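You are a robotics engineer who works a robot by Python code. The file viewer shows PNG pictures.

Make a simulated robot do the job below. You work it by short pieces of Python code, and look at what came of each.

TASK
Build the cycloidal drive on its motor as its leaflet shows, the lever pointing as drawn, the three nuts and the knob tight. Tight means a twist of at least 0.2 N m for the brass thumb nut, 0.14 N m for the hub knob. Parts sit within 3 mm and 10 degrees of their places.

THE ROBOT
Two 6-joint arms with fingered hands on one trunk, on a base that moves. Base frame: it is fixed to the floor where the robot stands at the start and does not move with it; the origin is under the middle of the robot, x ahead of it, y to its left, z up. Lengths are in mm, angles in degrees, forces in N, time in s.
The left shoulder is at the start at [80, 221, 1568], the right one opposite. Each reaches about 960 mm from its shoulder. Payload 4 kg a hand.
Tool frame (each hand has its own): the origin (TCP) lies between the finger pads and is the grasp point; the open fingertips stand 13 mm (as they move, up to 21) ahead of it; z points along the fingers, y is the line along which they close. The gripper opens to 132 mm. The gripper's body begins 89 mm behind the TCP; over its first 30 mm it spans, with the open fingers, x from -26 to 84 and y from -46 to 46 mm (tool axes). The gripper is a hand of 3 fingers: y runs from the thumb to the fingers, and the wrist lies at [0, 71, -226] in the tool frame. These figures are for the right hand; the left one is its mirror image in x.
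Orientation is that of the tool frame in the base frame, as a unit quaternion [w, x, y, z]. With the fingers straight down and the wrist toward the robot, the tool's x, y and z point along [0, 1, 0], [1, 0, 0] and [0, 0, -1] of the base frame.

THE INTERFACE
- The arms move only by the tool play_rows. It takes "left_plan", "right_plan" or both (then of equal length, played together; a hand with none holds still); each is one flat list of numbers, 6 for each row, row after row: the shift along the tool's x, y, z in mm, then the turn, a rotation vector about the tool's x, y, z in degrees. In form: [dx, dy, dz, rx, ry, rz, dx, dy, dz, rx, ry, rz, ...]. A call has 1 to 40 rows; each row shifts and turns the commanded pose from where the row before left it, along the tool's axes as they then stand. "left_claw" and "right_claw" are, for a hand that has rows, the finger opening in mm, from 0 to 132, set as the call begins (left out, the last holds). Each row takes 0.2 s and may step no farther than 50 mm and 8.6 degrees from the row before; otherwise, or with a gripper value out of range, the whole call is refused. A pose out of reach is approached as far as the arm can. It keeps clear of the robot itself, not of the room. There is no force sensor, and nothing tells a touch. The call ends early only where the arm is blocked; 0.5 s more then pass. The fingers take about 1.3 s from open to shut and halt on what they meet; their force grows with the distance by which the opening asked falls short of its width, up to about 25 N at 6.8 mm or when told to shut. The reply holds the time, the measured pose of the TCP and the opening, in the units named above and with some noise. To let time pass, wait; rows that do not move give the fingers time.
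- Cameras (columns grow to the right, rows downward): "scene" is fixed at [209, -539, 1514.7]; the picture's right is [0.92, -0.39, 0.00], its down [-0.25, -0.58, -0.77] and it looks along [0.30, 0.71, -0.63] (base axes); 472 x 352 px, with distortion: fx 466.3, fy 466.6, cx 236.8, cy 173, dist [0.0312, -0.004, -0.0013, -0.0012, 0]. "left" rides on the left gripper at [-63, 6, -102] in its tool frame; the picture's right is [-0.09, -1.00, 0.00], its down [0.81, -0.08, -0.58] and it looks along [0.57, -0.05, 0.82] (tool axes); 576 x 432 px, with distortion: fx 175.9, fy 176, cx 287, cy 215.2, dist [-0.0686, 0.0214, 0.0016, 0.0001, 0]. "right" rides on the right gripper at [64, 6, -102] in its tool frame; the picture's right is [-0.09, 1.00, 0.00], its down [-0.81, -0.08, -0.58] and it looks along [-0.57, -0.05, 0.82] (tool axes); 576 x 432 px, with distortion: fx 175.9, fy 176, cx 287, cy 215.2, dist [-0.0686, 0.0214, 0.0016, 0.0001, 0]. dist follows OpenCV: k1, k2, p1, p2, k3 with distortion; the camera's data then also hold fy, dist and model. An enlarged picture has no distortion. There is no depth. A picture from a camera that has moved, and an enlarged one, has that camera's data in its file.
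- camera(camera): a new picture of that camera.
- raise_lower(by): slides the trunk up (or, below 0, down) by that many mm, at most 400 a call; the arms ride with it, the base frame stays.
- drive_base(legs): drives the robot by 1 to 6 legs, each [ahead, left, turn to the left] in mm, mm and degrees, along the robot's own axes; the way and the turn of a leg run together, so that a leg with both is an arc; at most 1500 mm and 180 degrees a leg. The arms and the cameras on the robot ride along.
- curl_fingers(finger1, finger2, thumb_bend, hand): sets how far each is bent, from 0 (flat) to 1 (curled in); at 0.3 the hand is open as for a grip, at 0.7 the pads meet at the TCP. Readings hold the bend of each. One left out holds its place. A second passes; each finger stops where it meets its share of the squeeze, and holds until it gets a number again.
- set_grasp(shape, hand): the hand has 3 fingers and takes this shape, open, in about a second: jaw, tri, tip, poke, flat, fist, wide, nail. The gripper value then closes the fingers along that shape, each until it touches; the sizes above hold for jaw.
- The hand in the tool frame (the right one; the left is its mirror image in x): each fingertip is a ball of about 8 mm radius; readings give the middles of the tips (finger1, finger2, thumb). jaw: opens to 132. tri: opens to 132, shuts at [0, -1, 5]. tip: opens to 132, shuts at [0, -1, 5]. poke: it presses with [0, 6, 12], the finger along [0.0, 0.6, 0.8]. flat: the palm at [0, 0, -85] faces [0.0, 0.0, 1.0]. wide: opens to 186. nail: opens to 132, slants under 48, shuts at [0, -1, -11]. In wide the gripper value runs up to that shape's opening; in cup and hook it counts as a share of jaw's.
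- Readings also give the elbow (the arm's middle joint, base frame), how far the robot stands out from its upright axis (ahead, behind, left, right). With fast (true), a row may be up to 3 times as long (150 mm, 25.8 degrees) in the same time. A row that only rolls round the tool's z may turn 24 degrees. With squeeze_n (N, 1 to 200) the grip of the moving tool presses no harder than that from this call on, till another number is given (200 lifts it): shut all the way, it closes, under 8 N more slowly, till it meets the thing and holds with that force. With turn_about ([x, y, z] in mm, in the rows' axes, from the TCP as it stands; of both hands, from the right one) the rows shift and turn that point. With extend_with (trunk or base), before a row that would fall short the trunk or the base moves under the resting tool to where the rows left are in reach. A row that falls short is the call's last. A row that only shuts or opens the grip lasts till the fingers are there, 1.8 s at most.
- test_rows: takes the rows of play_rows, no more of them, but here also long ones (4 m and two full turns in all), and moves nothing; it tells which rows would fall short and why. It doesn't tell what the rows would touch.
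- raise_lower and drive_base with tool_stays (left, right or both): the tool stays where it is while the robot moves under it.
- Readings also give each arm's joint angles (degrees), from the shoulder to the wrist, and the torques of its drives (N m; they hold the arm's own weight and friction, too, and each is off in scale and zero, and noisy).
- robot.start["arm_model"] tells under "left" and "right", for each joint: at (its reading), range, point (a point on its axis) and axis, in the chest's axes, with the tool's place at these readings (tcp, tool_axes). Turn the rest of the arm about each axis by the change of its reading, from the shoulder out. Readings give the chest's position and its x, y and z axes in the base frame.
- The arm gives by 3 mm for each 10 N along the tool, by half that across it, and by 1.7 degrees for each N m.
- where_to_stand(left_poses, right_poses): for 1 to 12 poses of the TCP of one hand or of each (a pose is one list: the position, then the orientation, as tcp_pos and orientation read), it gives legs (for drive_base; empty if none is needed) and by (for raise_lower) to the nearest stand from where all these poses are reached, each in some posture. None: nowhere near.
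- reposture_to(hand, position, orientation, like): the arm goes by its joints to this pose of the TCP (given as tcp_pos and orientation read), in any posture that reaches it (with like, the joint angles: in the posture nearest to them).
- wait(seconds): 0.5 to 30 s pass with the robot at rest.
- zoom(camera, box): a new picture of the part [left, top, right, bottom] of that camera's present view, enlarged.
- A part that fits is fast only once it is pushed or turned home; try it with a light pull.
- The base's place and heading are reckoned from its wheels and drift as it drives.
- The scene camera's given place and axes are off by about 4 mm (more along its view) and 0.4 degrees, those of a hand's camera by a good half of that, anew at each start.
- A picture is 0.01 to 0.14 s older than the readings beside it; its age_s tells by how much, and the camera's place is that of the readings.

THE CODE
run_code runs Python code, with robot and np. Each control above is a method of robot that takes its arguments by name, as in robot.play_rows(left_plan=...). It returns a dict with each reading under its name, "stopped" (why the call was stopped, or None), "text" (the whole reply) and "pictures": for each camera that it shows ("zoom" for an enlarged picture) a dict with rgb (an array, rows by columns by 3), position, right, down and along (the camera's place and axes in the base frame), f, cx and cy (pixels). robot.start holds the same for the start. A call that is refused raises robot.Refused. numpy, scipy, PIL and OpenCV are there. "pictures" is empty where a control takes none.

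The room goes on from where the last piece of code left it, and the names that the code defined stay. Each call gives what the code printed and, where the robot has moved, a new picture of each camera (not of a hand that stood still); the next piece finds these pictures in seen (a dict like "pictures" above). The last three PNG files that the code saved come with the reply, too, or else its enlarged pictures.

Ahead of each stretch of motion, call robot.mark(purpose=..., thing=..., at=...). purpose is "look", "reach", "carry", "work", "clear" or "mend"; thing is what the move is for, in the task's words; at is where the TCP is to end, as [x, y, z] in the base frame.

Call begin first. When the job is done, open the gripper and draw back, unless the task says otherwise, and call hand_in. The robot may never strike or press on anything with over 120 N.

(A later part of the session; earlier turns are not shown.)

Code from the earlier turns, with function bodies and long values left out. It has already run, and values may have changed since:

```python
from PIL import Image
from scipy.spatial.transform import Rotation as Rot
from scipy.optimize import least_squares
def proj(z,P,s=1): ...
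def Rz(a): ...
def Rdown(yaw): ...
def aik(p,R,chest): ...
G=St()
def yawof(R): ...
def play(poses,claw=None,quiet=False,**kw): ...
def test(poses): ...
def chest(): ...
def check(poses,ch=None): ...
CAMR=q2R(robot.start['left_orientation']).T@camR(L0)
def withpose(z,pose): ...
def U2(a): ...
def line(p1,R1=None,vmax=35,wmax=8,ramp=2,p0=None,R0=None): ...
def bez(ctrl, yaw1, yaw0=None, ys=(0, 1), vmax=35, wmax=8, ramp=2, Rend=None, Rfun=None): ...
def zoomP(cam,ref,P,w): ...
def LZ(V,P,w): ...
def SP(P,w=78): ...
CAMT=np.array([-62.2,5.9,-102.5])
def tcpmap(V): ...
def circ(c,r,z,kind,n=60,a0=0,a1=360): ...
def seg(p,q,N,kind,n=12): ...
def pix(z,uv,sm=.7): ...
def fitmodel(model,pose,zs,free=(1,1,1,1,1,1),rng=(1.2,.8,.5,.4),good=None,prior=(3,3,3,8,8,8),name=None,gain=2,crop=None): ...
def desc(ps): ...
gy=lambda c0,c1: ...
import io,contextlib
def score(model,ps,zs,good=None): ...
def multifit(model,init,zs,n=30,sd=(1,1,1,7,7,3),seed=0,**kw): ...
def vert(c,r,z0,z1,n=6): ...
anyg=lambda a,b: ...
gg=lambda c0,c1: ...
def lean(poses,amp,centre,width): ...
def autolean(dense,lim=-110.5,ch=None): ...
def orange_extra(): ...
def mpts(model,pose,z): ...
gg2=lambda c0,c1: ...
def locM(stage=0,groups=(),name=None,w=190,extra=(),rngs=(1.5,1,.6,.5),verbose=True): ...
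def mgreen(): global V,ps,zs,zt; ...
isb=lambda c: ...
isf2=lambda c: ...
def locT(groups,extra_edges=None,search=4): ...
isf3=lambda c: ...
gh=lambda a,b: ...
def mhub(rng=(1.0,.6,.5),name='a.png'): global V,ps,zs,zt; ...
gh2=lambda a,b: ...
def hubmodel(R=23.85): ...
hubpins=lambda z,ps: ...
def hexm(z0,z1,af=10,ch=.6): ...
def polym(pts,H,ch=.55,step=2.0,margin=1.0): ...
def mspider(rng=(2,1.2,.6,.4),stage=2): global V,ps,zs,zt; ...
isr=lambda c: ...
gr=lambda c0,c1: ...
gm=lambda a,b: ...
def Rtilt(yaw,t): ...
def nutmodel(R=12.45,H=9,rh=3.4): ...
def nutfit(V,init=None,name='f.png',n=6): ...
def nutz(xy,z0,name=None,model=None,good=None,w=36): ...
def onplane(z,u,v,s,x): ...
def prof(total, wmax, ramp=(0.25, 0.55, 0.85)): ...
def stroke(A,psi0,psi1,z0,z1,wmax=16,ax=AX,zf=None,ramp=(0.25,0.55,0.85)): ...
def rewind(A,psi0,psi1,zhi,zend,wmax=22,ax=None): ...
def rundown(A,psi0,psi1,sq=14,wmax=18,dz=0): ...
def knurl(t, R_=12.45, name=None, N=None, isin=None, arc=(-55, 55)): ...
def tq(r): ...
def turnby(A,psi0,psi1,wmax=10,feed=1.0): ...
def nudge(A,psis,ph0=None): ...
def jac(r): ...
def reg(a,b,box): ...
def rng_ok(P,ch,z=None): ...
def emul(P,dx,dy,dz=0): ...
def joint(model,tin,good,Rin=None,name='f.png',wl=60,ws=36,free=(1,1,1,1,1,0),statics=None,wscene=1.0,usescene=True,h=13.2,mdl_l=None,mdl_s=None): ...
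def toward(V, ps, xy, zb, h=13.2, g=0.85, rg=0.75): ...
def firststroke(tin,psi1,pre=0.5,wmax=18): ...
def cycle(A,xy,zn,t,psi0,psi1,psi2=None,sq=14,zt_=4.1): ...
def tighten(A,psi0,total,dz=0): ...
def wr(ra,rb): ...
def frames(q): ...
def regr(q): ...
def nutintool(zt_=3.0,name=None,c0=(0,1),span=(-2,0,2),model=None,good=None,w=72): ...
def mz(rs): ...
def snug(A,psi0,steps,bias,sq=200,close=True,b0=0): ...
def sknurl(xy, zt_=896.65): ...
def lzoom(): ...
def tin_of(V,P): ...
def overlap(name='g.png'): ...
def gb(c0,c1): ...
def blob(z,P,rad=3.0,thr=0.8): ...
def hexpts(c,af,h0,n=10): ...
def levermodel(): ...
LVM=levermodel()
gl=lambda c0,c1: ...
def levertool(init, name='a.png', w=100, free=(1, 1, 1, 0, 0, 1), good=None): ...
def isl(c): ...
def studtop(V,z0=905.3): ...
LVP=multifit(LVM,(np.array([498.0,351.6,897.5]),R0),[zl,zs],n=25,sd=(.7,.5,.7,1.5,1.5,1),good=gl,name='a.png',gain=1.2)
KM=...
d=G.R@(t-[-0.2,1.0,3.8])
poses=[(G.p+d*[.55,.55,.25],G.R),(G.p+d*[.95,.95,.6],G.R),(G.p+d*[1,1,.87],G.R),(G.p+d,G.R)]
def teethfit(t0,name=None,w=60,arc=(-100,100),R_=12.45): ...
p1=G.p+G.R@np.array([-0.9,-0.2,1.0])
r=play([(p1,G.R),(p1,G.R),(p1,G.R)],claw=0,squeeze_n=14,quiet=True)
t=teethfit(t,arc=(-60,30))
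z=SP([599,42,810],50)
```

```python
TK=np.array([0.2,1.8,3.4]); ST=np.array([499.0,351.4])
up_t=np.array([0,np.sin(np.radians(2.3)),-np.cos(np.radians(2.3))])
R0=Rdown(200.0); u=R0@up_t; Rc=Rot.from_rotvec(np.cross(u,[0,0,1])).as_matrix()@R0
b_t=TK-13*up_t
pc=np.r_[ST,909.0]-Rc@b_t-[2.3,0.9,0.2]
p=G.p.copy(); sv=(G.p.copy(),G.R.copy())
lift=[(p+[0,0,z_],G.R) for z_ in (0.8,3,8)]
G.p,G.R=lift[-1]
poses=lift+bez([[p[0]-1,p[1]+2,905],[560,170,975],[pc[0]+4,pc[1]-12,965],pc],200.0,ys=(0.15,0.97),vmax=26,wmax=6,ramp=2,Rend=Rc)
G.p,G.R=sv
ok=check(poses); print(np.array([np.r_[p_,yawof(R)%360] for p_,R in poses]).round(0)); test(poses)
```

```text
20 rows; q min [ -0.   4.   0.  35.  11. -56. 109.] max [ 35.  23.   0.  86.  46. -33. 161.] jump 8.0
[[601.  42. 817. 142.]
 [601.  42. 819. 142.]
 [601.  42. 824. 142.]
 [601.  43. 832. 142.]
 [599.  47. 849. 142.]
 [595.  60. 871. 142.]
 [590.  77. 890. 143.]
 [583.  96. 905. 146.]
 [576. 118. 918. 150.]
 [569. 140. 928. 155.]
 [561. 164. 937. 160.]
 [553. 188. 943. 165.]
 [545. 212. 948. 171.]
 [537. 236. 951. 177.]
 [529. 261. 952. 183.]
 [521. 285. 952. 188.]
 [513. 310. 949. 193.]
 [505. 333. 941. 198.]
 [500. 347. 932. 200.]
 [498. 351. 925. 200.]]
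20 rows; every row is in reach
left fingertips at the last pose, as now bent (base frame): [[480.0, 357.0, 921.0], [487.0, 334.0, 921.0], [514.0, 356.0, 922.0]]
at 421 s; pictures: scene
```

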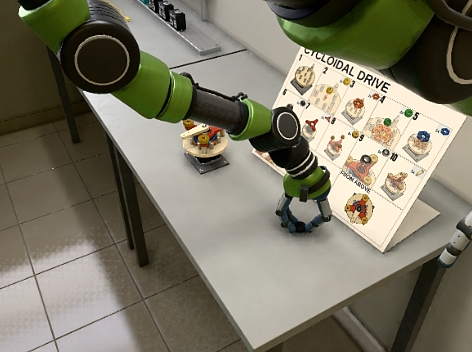

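```python
G.p,G.R=lift[-1]
poses=lift+bez([[p[0]-1,p[1]+2,905],[560,170,970],[pc[0]+4,pc[1]-12,960],pc],200.0,ys=(0.22,1.0),vmax=26,wmax=6,ramp=2,Rend=Rc)
G.p,G.R=sv
ok=check(poses); print([int(aik(p_,R,chest())[6]) for p_,R in poses])
if ok:
    robot.mark(purpose='carry',thing='hub knob',at=[float(pc[0]),float(pc[1]),916.0])
    r=play(poses,quiet=True); print(r['t'],r['left_width'],r['left_fingertips'],tq(r))
    t=nutintool(3.4,c0=(0.3,2),span=(-1,0,1),model=KM,good=gh2,w=72)
    V,ps=joint(KM,t,gh2,wl=72,ws=36,h=13)
```

```text
20 rows; q min [ -0.   4.   0.  35.  12. -58. 109.] max [ 35.  23.   0.  85.  46. -33. 160.] jump 8.0
[108, 109, 111, 114, 118, 121, 122, 123, 125, 128, 131, 134, 138, 142, 146, 150, 154, 158, 160, 160]
425.6 17.7 [[-12.0, 16.7, 3.7], [12.1, 17.7, 4.5], [0.0, -15.8, 4.3]] tq [-0.05, 0.64, -0.26] yawerr -0.62
part in tool [0.84 1.75 4.18] score 22.2
n [58, 42, 67, 87, 18] [97, 83] med 0.120 | tcp [500.49 353.32 924.4 ] tcp-cmd [ 2.04  1.97 -0.72] rot [-0.07 -0.02 -0.89]
   p [499.07 352.11 920.85] heading 0.0 tilt 2.2 toward -36 | bottom [498.67 352.4  907.86] | in tool [0.67 1.59 3.62]
at 426 s; pictures: scene, left, f.png
```

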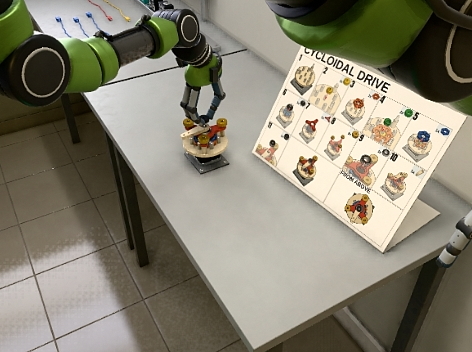

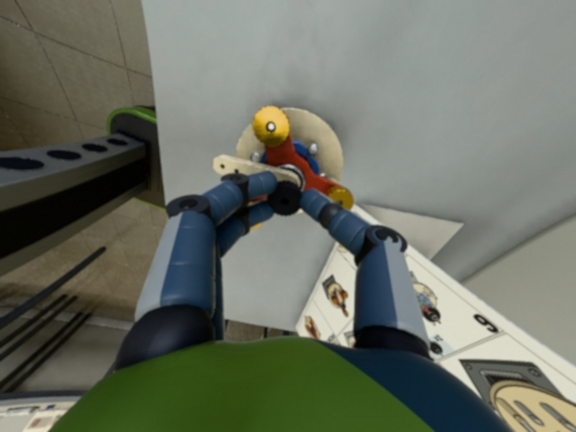

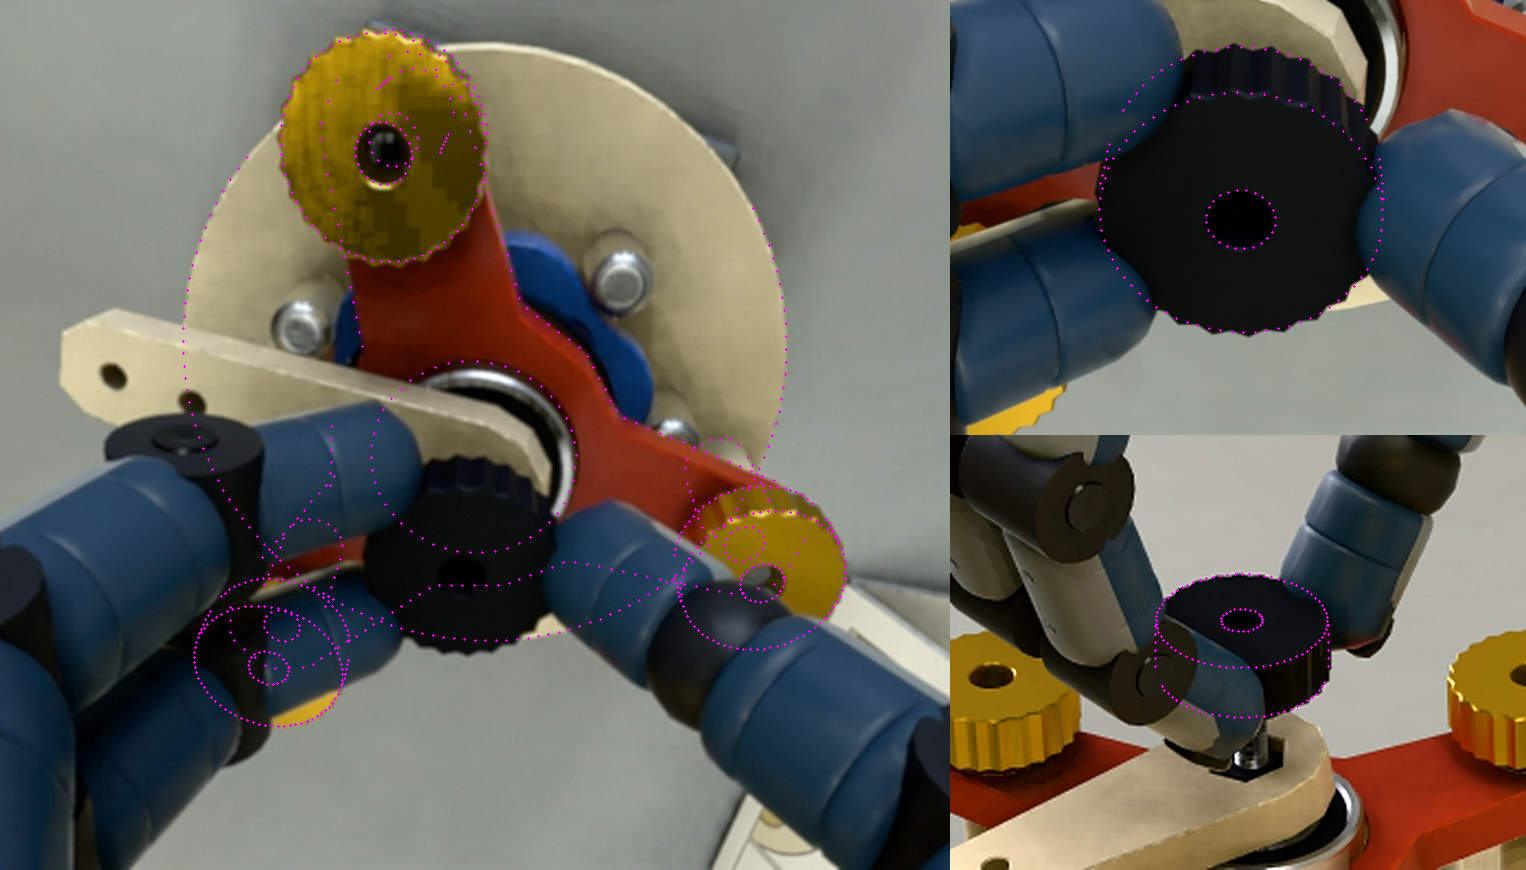

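```python
zs=SP([499,351.8,912],26); zl=LZ(V,ps[0],60)
Image.fromarray(np.clip((zs['rgb']/255.)**0.6*255,0,255).astype(np.uint8)).resize((1180,880),Image.LANCZOS).save('s.png')
def knobmodel(ph):
    m=[]
    for z_,kind in((-.1,'all'),(-8.9,'front')):
        for k in range(24):
            a0=ph+15*k
            for (r1,b1),(r2,b2) in(((12.8,a0),(12.1,a0+7.5)),((12.1,a0+7.5),(12.8,a0+15))):
                A_=r1*U2(b1)+[0,0,z_];B_=r2*U2(b2)+[0,0,z_]
                m.append(seg(A_+(B_-A_)*.3,A_+(B_-A_)*.7,U2((b1+b2)/2),kind,2))
    return m+[circ((0,0),3.05,-.15,'all',24)]
res=[]
for ph in np.arange(0,15,2.5):
    with contextlib.redirect_stdout(io.StringIO()):
        p_=fitmodel(knobmodel(0),(ps[0],ps[1]@Rz(ph)),[zl,zs],good=gh2,rng=(.5,.4,.3))
    res.append((score(knobmodel(0),p_,[zl,zs],gh2),p_)); print('%.1f'%res[-1][0],desc(p_))
KT=knobmodel(0)
pk=fitmodel(KT,max(res,key=lambda x:x[0])[1],[zl,zs],good=gh2,rng=(.3,.25),name='a.png',gain=3); print(desc(pk),'bottom',pk[0]-13*pk[1][:,2])
sx=fitmodel([vert((0,0),2.45,-8.5,-4,8)],(np.r_[ST,905.3],np.eye(3)),[zs],free=(1,0,0,0,0,0),good=anyg,rng=(.6,.4)); print(sx[0])
```

```text
52.2 p [499.01 352.09 920.8 ] heading -2.6 tilt 1.6 toward -20
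52.7 p [499.   352.07 920.79] heading -2.1 tilt 1.5 toward -26
45.9 p [499.06 352.1  920.76] heading 2.5 tilt 2.3 toward -32
52.2 p [499.04 352.09 920.78] heading 12.3 tilt 1.6 toward -22
52.2 p [499.02 352.1  920.8 ] heading 12.3 tilt 1.5 toward -20
52.5 p [499.01 352.09 920.79] heading 12.4 tilt 1.5 toward -22
fit n [110, 91] med res 0.070 dx [-0.02  0.03 -0.01 -0.16 -0.15 -0.54]
p [498.98 352.1  920.78] heading -2.6 tilt 1.3 toward -23 bottom [498.71 352.22 907.78]
fit n [14] med res 0.045 dx [0.18 0.   0.   0.   0.   0.  ]
[499.18 351.4  905.3 ]
at 426 s; pictures: s.png, a.png
```

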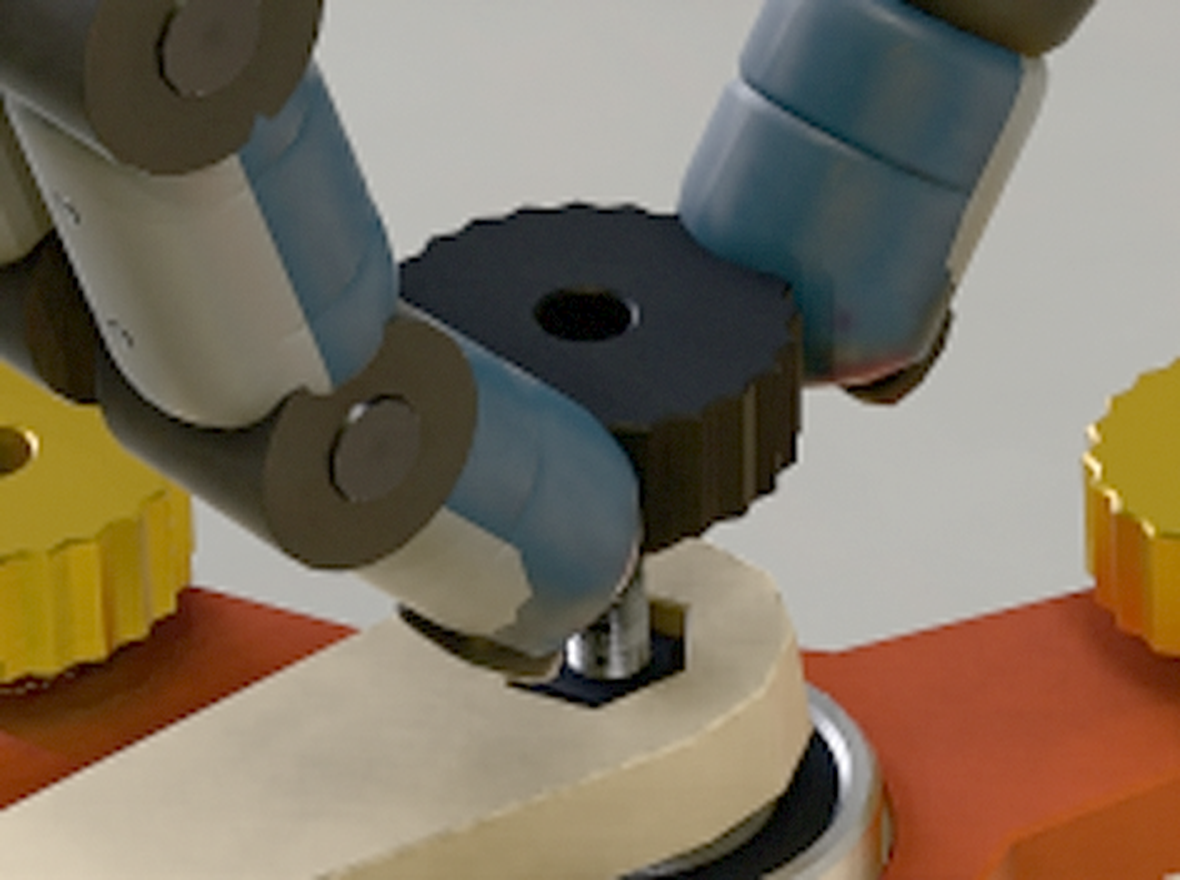

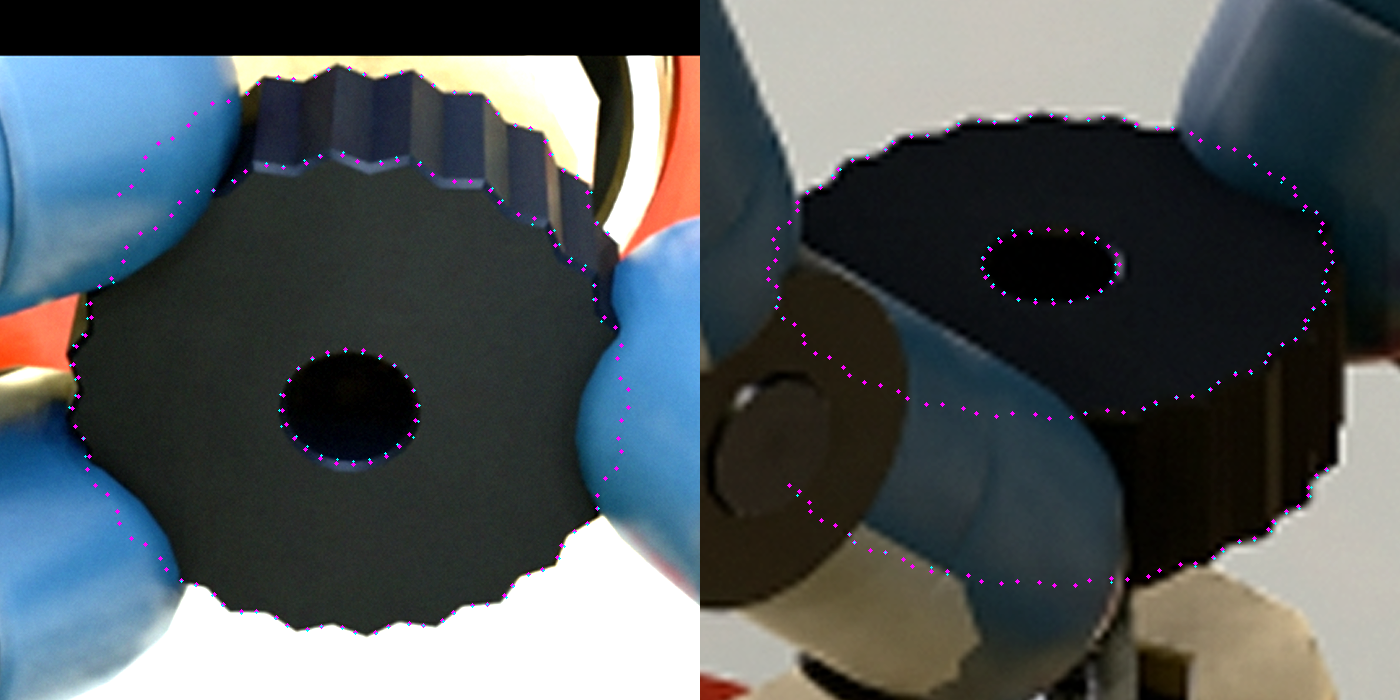

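```python
ST=np.array([499.18,351.45])
def knobfit(pk0,V=None,name='a.png',scan=False,free=(1,1,1,1,1,1)):
    if V is None:
        V,_=joint(None,[0,0,0],gy,name=None)
    zs=SP(pk0[0]-[0,0,6],26); zl=LZ(V,pk0[0]-[0,0,2],64); res=[]
    for ph in ((0,5,10) if scan else (0,)):
        with contextlib.redirect_stdout(io.StringIO()):
            p_=fitmodel(KT,(pk0[0],pk0[1]@Rz(ph)),[zl,zs],good=gh2,rng=(.9,.6,.4,.3),free=free)
        res.append((score(KT,p_,[zl,zs],gh2),p_))
    s,p_=max(res,key=lambda x:x[0])
    with contextlib.redirect_stdout(io.StringIO()): p_=fitmodel(KT,p_,[zl,zs],good=gh2,rng=(.3,.25),name=name,gain=3,free=free)
    print('score %.1f'%s,desc(p_),'bottom',(p_[0]-13*p_[1][:,2]).round(2),'in tool',tin_of(V,p_[0]).round(2)); return V,p_
def held(V0,pk0):
    pt,Rt=tcpmap(V0); tk=Rt.T@(pk0[0]-pt); Rk=Rt.T@pk0[1]
    V,_=joint(None,[0,0,0],gy,name=None); pt,Rt=tcpmap(V)
    return knobfit((pt+Rt@tk,Rt@Rk),V)
p1,R1=toward(V,pk,ST,906.0,h=13,g=0.8,rg=0.8); print(p1-G.p)
r=play(line(p1,R1,vmax=1.0,ramp=1),quiet=True); print(r['t'],r['left_width'],tq(r))
V,pk=held(V,pk)
```

```text
[ 0.1  -0.49 -1.76]
426.3 17.7 tq [0.15, 0.69, -0.28] yawerr -0.61
n [58, 32, 74, 91, 27] [] med 0.120 | tcp [500.72 352.31 923.45] tcp-cmd [2.18 1.45 0.09] rot [-0.11 -0.07 -0.95]
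score 53.1 p [499.38 351.02 919.77] heading -2.8 tilt 0.6 toward -23 bottom [499.26 351.07 906.77] in tool [0.73 1.59 3.74]
at 426 s; pictures: scene, a.png
```

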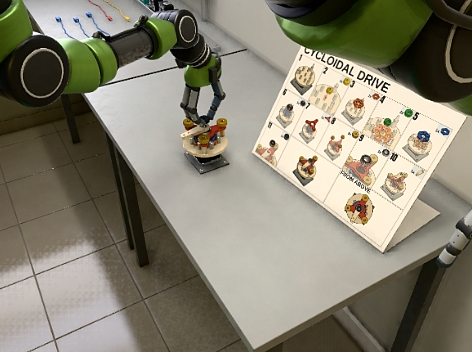

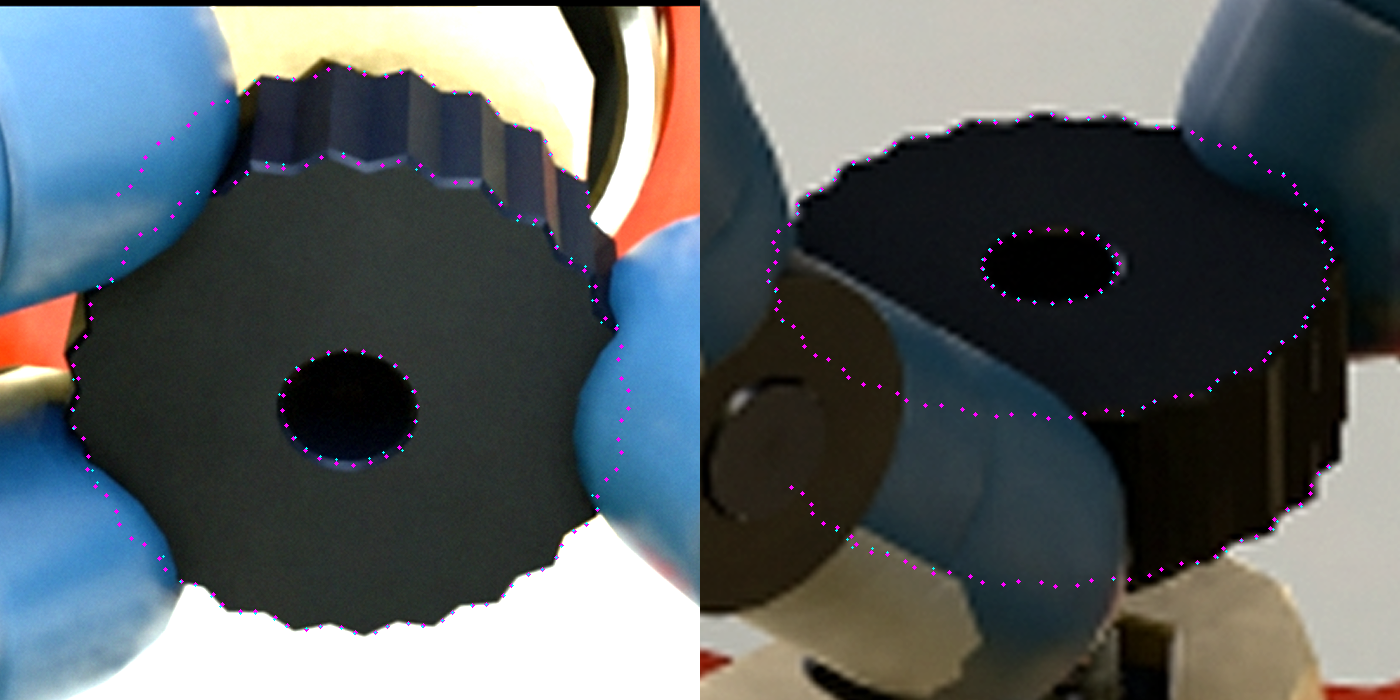

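```python
d=np.array([-0.05,0.2,-4.6])
poses=[(G.p+d*[a,a,b],G.R) for a,b in ((1,.15),(1,.35),(1,.55),(1,.75),(1,.9),(1,1))]
r=play(poses,quiet=True); print(r['t'],r['left_width'],tq(r))
V,pk=held(V,pk)
```

```text
427.9 17.7 tq [0.14, 0.64, -0.22] yawerr -0.61
n [58, 39, 69, 88, 23] [] med 0.120 | tcp [501.17 352.15 918.86] tcp-cmd [2.68 1.1  0.09] rot [-0.07 -0.17 -0.98]
score 55.1 p [499.77 350.92 915.22] heading -2.9 tilt 0.4 toward -24 bottom [499.68 350.96 902.22] in tool [0.65 1.64 3.68]
at 428 s; pictures: scene, left, a.png
```

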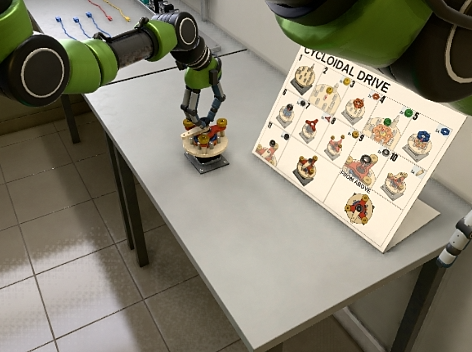

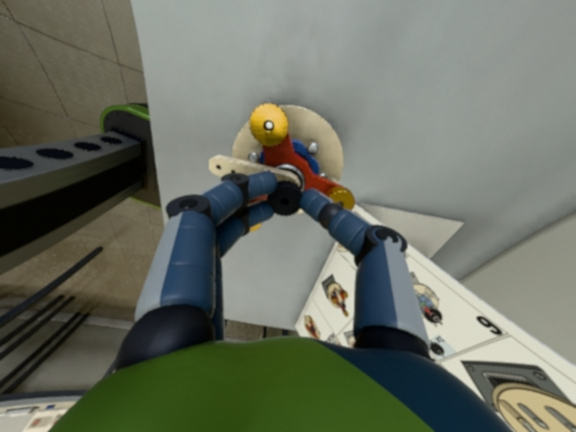

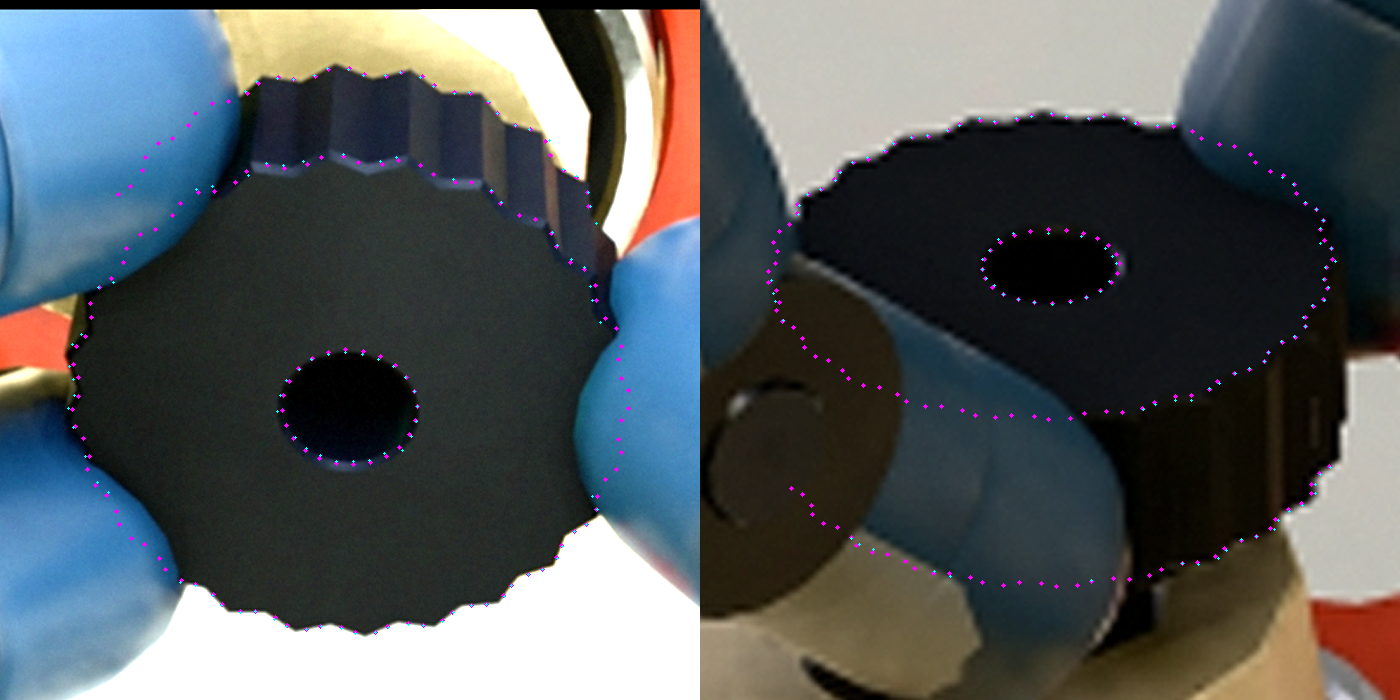

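```python
d=np.array([-0.3,0.2,-3.6])
poses=[(G.p+d*[a,a,b],G.R) for a,b in ((1,.2),(1,.45),(1,.68),(1,.87),(1,1))]
r=play(poses,quiet=True); print(r['t'],r['left_width'],tq(r))
V,pk=held(V,pk)
def leverfit(p0,V=None,name='b.png',free=(1,1,1,1,1,1),n=10):
    zs=SP([474,348,892],60); Z=[zs]+([LZ(V,[474,348,894],130)] if V else [])
    with contextlib.redirect_stdout(io.StringIO()):
        p_=multifit(LVM,p0,Z,n=n,sd=(.5,.5,.5,1,2,2),good=gl,name=name,gain=1.2,free=free,prior=(.7,.7,1,2,8,8))
    print('lever',desc(p_),'heading',round(np.degrees(np.arctan2(p_[1][1,0],p_[1][0,0]))%360,1)); return p_
LVP=leverfit(LVP,V)
```

```text
428.9 18.0 tq [0.24, 0.55, -0.33] yawerr -0.61
n [56, 37, 61, 90, 25] [] med 0.118 | tcp [500.37 351.98 916.39] tcp-cmd [2.17 0.72 1.23] rot [-0.11 -0.04 -0.94]
score 52.0 p [498.98 350.89 912.85] heading -2.8 tilt 0.7 toward 77 bottom [498.95 350.75 899.85] in tool [0.52 1.58 3.59]
lever p [497.99 350.08 898.65] heading -172.1 tilt 8.7 toward -179 heading 187.9
at 429 s; pictures: scene, a.png, b.png
```

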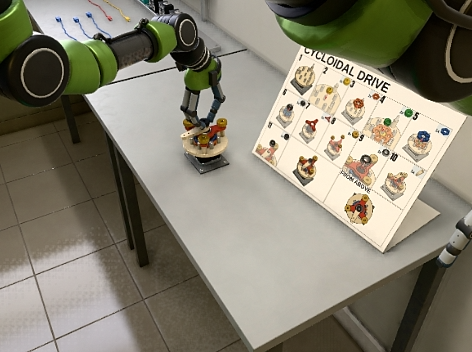

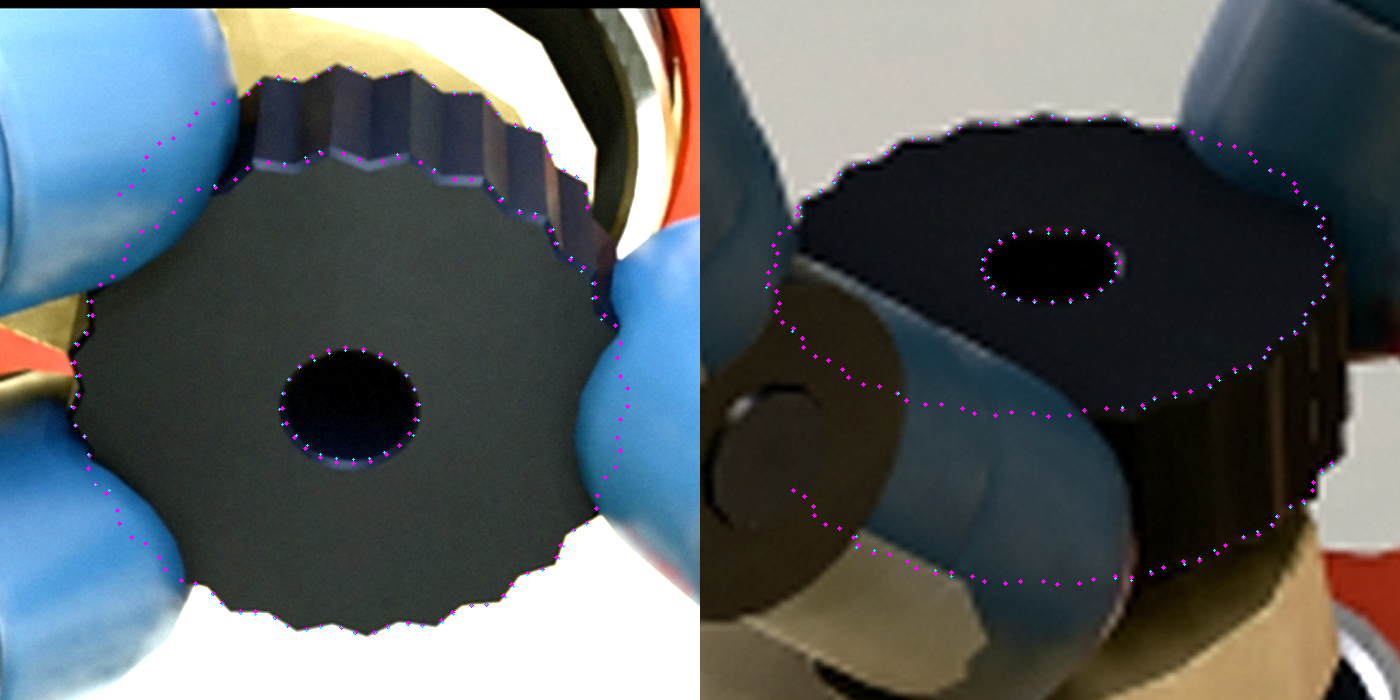

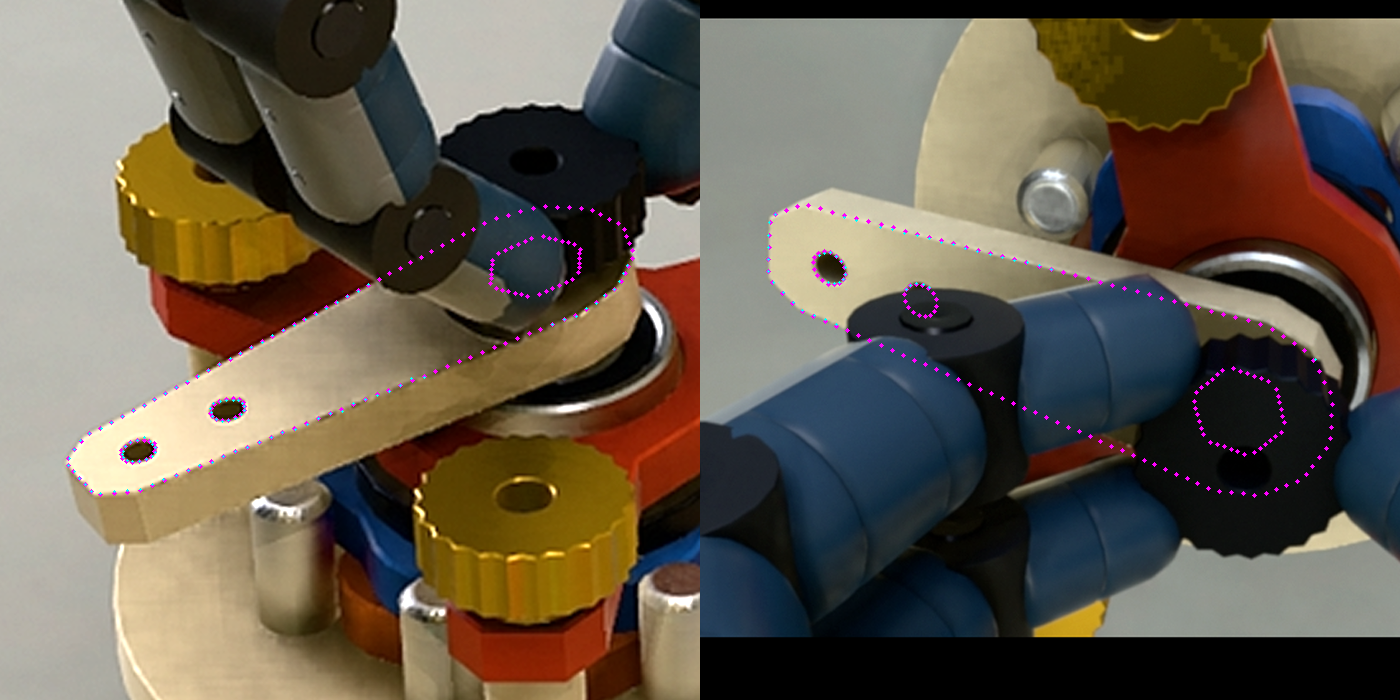

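```python
mz([G.last])
tin=tin_of(V,pk[0])
A,S=firststroke(tin,-134.0,pre=0.5)
print(A,len(S)); ok=check(S)
if ok:
    robot.mark(purpose='work',thing='hub knob',at=[float(x) for x in S[-1][0]])
    r=play(S,quiet=True); print(r['t'],r['left_width'],r['left_fingertips'],tq(r),r['stopped']); mz([r])
    V,_=joint(None,[0,0,0],gy,name='f.png')
    V,pk=knobfit((np.array([499.1,351.2,912.1]),np.eye(3)),V,scan=True)
    LVP=leverfit(LVP,V)
```

```text
F(tool) [0.  0.2 0.3] Mz -0.05 +-0.11 res [ 0.35 -0.46 -0.11  0.07 -0.07 -0.04]
[496.82 350.15] 25
25 rows; q min [  24.    6.    0.   35.  -41. -109. -158.] max [ 41.  34.   0.  78.  40. -46. 155.] jump 17.0
434.5 18.2 [[-12.0, 16.3, 5.2], [11.8, 16.6, 4.2], [-0.5, -16.5, 3.0]] tq [0.2, -0.01, -0.29] yawerr -0.67 None
F(tool) [ 0.7  3.4 -1.4] Mz -0.07 +-0.11 res [-1.02 -0.82 -1.    0.27 -0.63  0.  ]
n [64, 19, 34, 93, 0] [] med 0.113 | tcp [499.23 351.79 916.07] tcp-cmd [1.58 1.06 2.34] rot [-0.21  0.3  -0.8 ]
score 43.1 p [498.56 350.09 912.36] heading 10.4 tilt 3.2 toward -156 bottom [499.22 350.37 899.38] in tool [0.72 1.66 3.72]
lever p [496.41 349.97 898.23] heading -173.1 tilt 4.1 toward 173 heading 186.9
at 434 s; pictures: scene, left, f.png, a.png, b.png
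```

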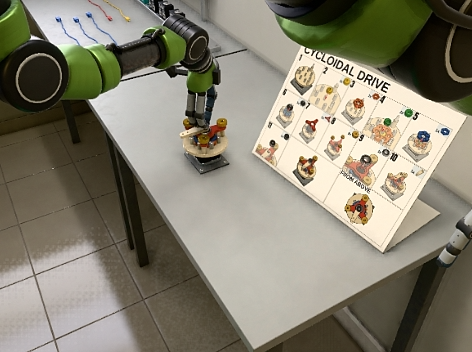

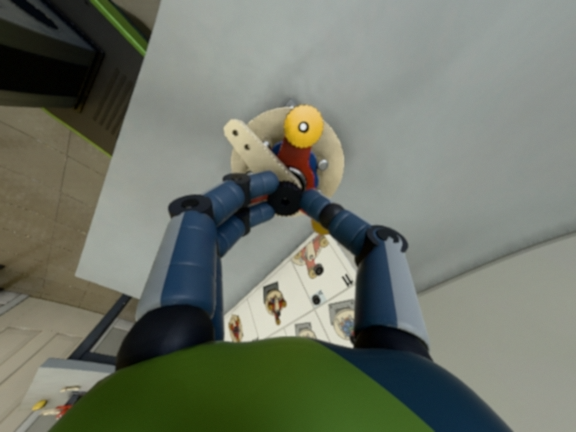

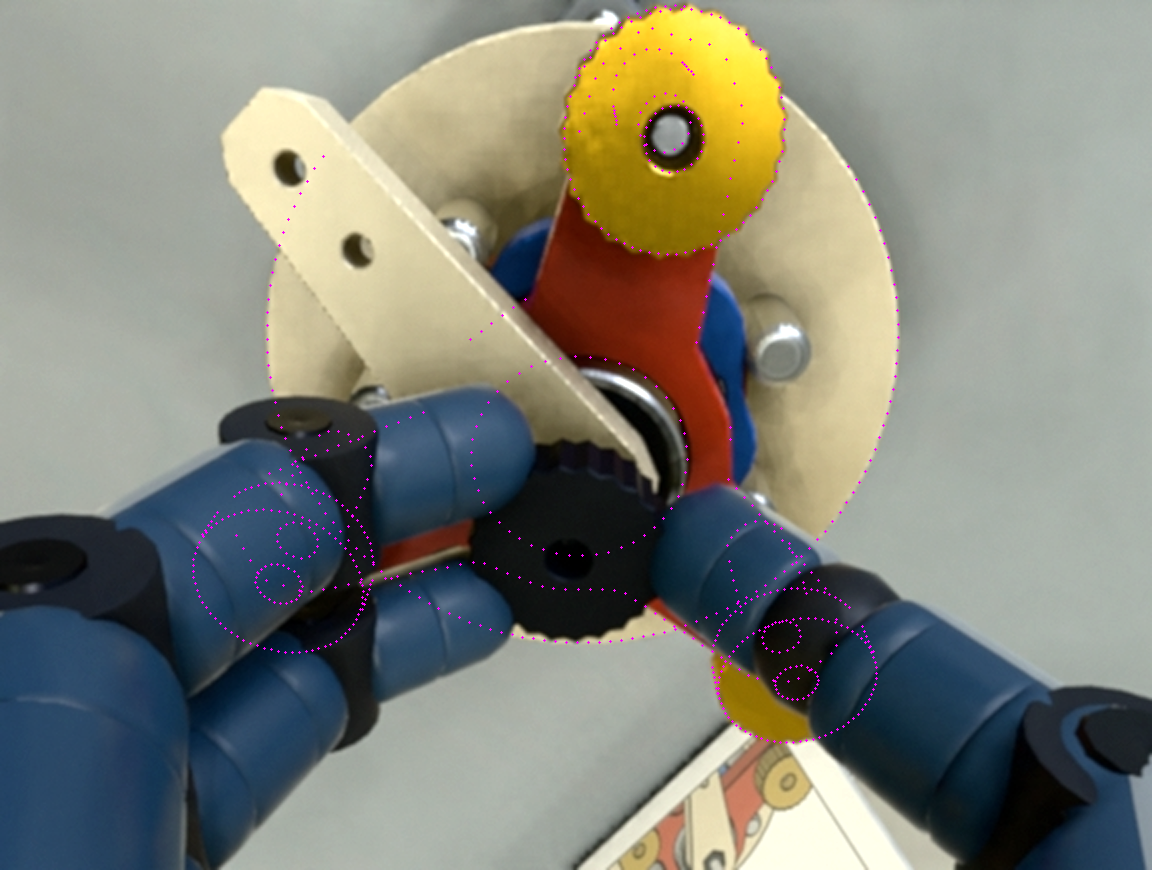

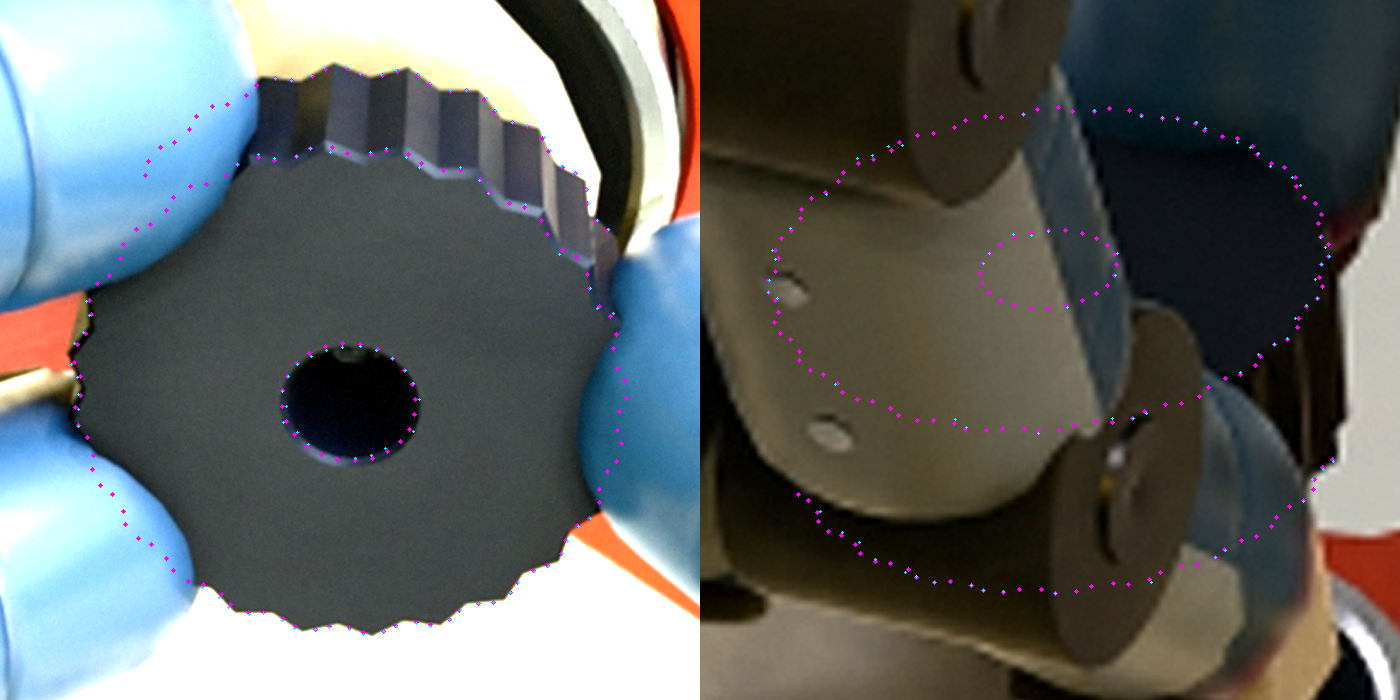

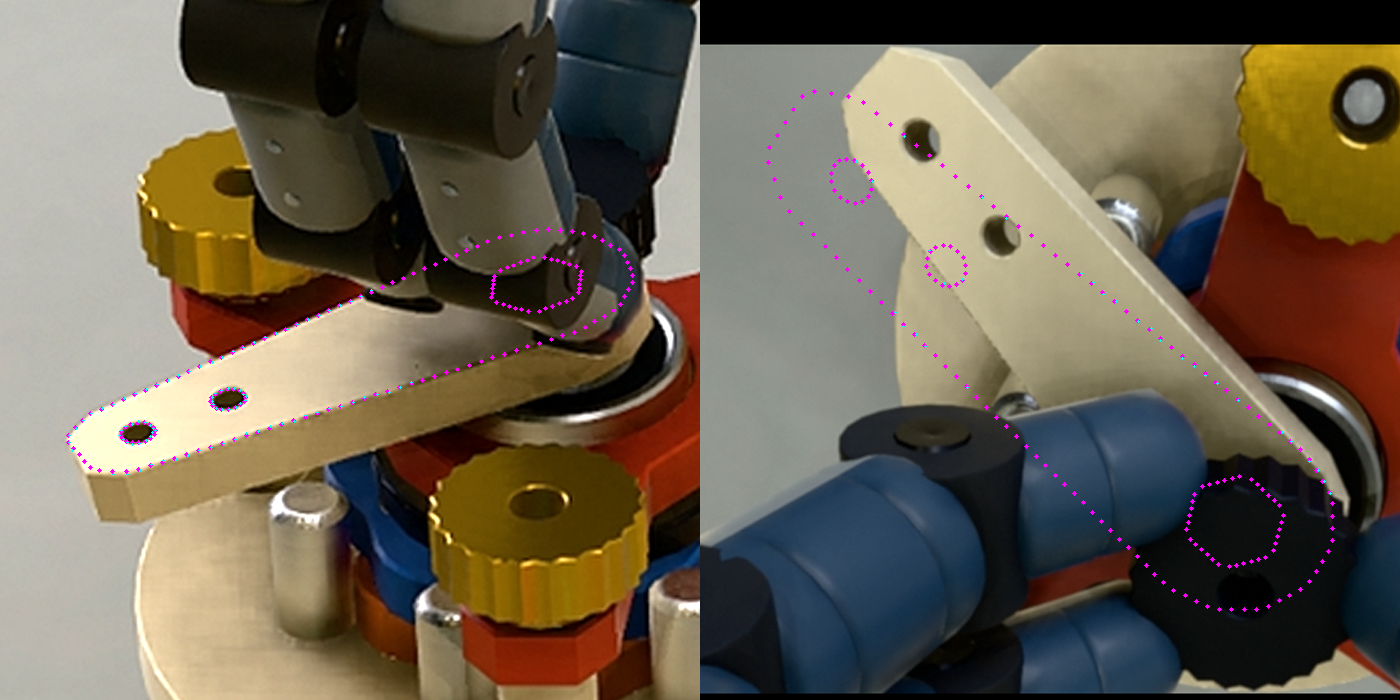

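```python
def leverfit(V=None,name='b.png',hs=range(174,194,3),ts=(0,3,6,9),c=(498.6,350.9)):
    zs=SP([474,348,892],60); Z=[zs]+([LZ(V,[472,350,893],150)] if V else []); res=[]
    for h in hs:
        for tl in ts:
            R_=Rz(h)@Rot.from_euler('y',tl,degrees=True).as_matrix(); p0=np.array([c[0]-0.1*tl+.4,c[1],895.5+16*np.sin(np.radians(tl))])
            with contextlib.redirect_stdout(io.StringIO()):
                try: p_=fitmodel(LVM,(p0,R_),Z,good=gl,prior=(.8,.8,1,2,4,4))
                except Exception: continue
            res.append((score(LVM,p_,Z,gl),p_))
    s,p_=max(res,key=lambda x:x[0])
    with contextlib.redirect_stdout(io.StringIO()): p_=fitmodel(LVM,p_,Z,good=gl,rng=(.4,.3),name=name,gain=1.2)
    print('lever score %.1f'%s,desc(p_),'| heading',round(np.degrees(np.arctan2(p_[1][1,0],p_[1][0,0]))%360,1)); return p_
LVP=leverfit(V)
z=SP([497,351,895],40); Image.fromarray(np.clip((z['rgb']/255.)**0.7*255,0,255).astype(np.uint8)).resize((1180,880),Image.LANCZOS).save('s.png')
```

```text
lever score 45.0 p [497.96 350.35 898.26] heading 179.9 tilt 9.3 toward -178 | heading 179.9
at 434 s; pictures: b.png, s.png
```

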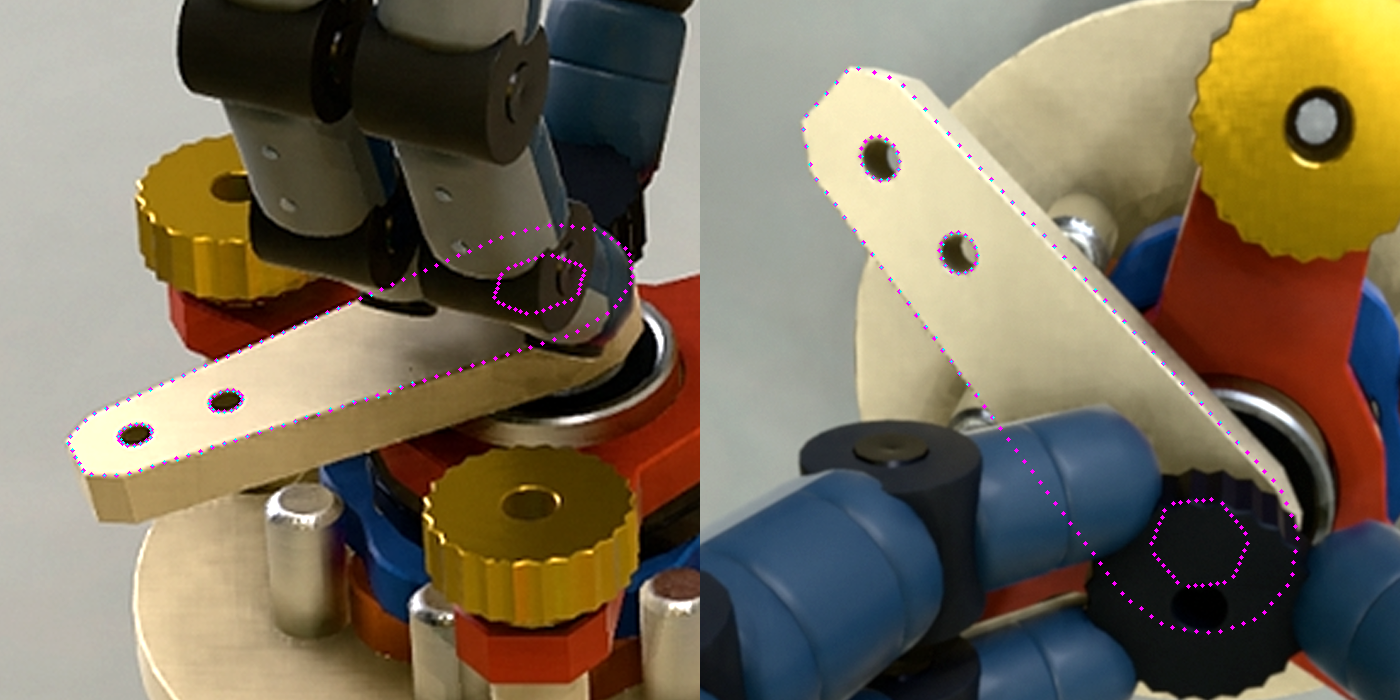

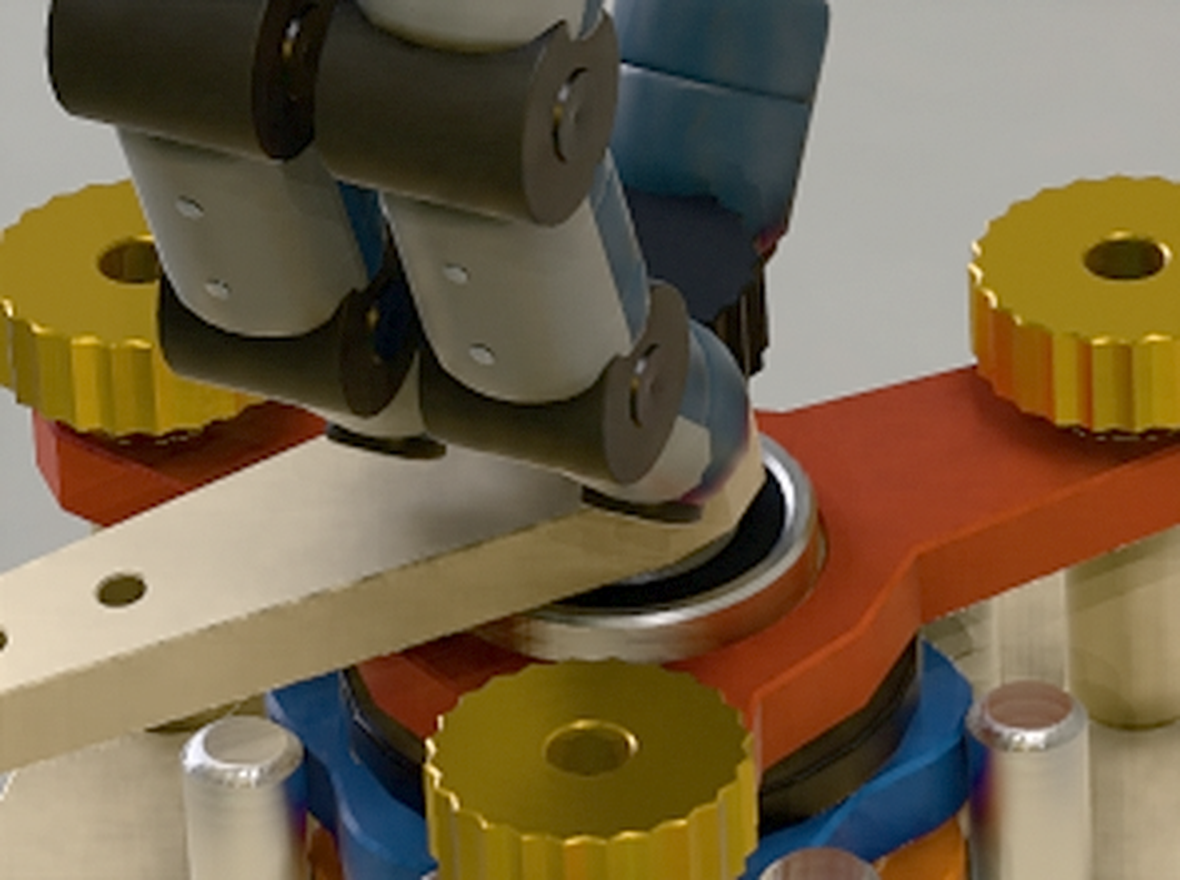

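```python
A=A+[0.2,0.4]
z0=G.p[2]
S=rewind(A,-134.0,202.0,z0+0.8,z0+0.4); ok=check(S)
if ok:
    r=play(S,claw=27,quiet=True); print(r['t'],r['left_width'],tq(r),r['stopped'])
    V,_=joint(None,[0,0,0],gy,name=None)
    V,pk=knobfit((np.array([499.0,350.8,912.3]),np.eye(3)),V,scan=True)
    LVP=leverfit(V,hs=(177,180,183,186),ts=(5,9))
    z=SP([497,351,900],30); Image.fromarray(np.clip((z['rgb']/255.)**0.6*255,0,255).astype(np.uint8)).resize((1180,880),Image.LANCZOS).save('s.png')
```

```text
21 rows; q min [  24.    6.    0.   36.  -40. -109. -158.] max [ 41.  34.   0.  78.  40. -45. 163.] jump 23.0
440.0 27.8 tq [0.11, 0.61, -0.22] yawerr -0.65 None
n [71, 38, 43, 88, 33] [] med 0.124 | tcp [500.35 352.29 915.6 ] tcp-cmd [2.33 1.55 1.47] rot [ 0.06 -0.31 -0.86]
score 67.2 p [500.06 351.   912.06] heading -3.3 tilt 0.7 toward 101 bottom [500.09 350.84 899.06] in tool [1.09 0.76 3.55]
lever score 39.4 p [499.11 350.42 898.42] heading -178.6 tilt 8.4 toward 177 | heading 181.4
at 440 s; pictures: scene, left, a.png, b.png, s.png
```

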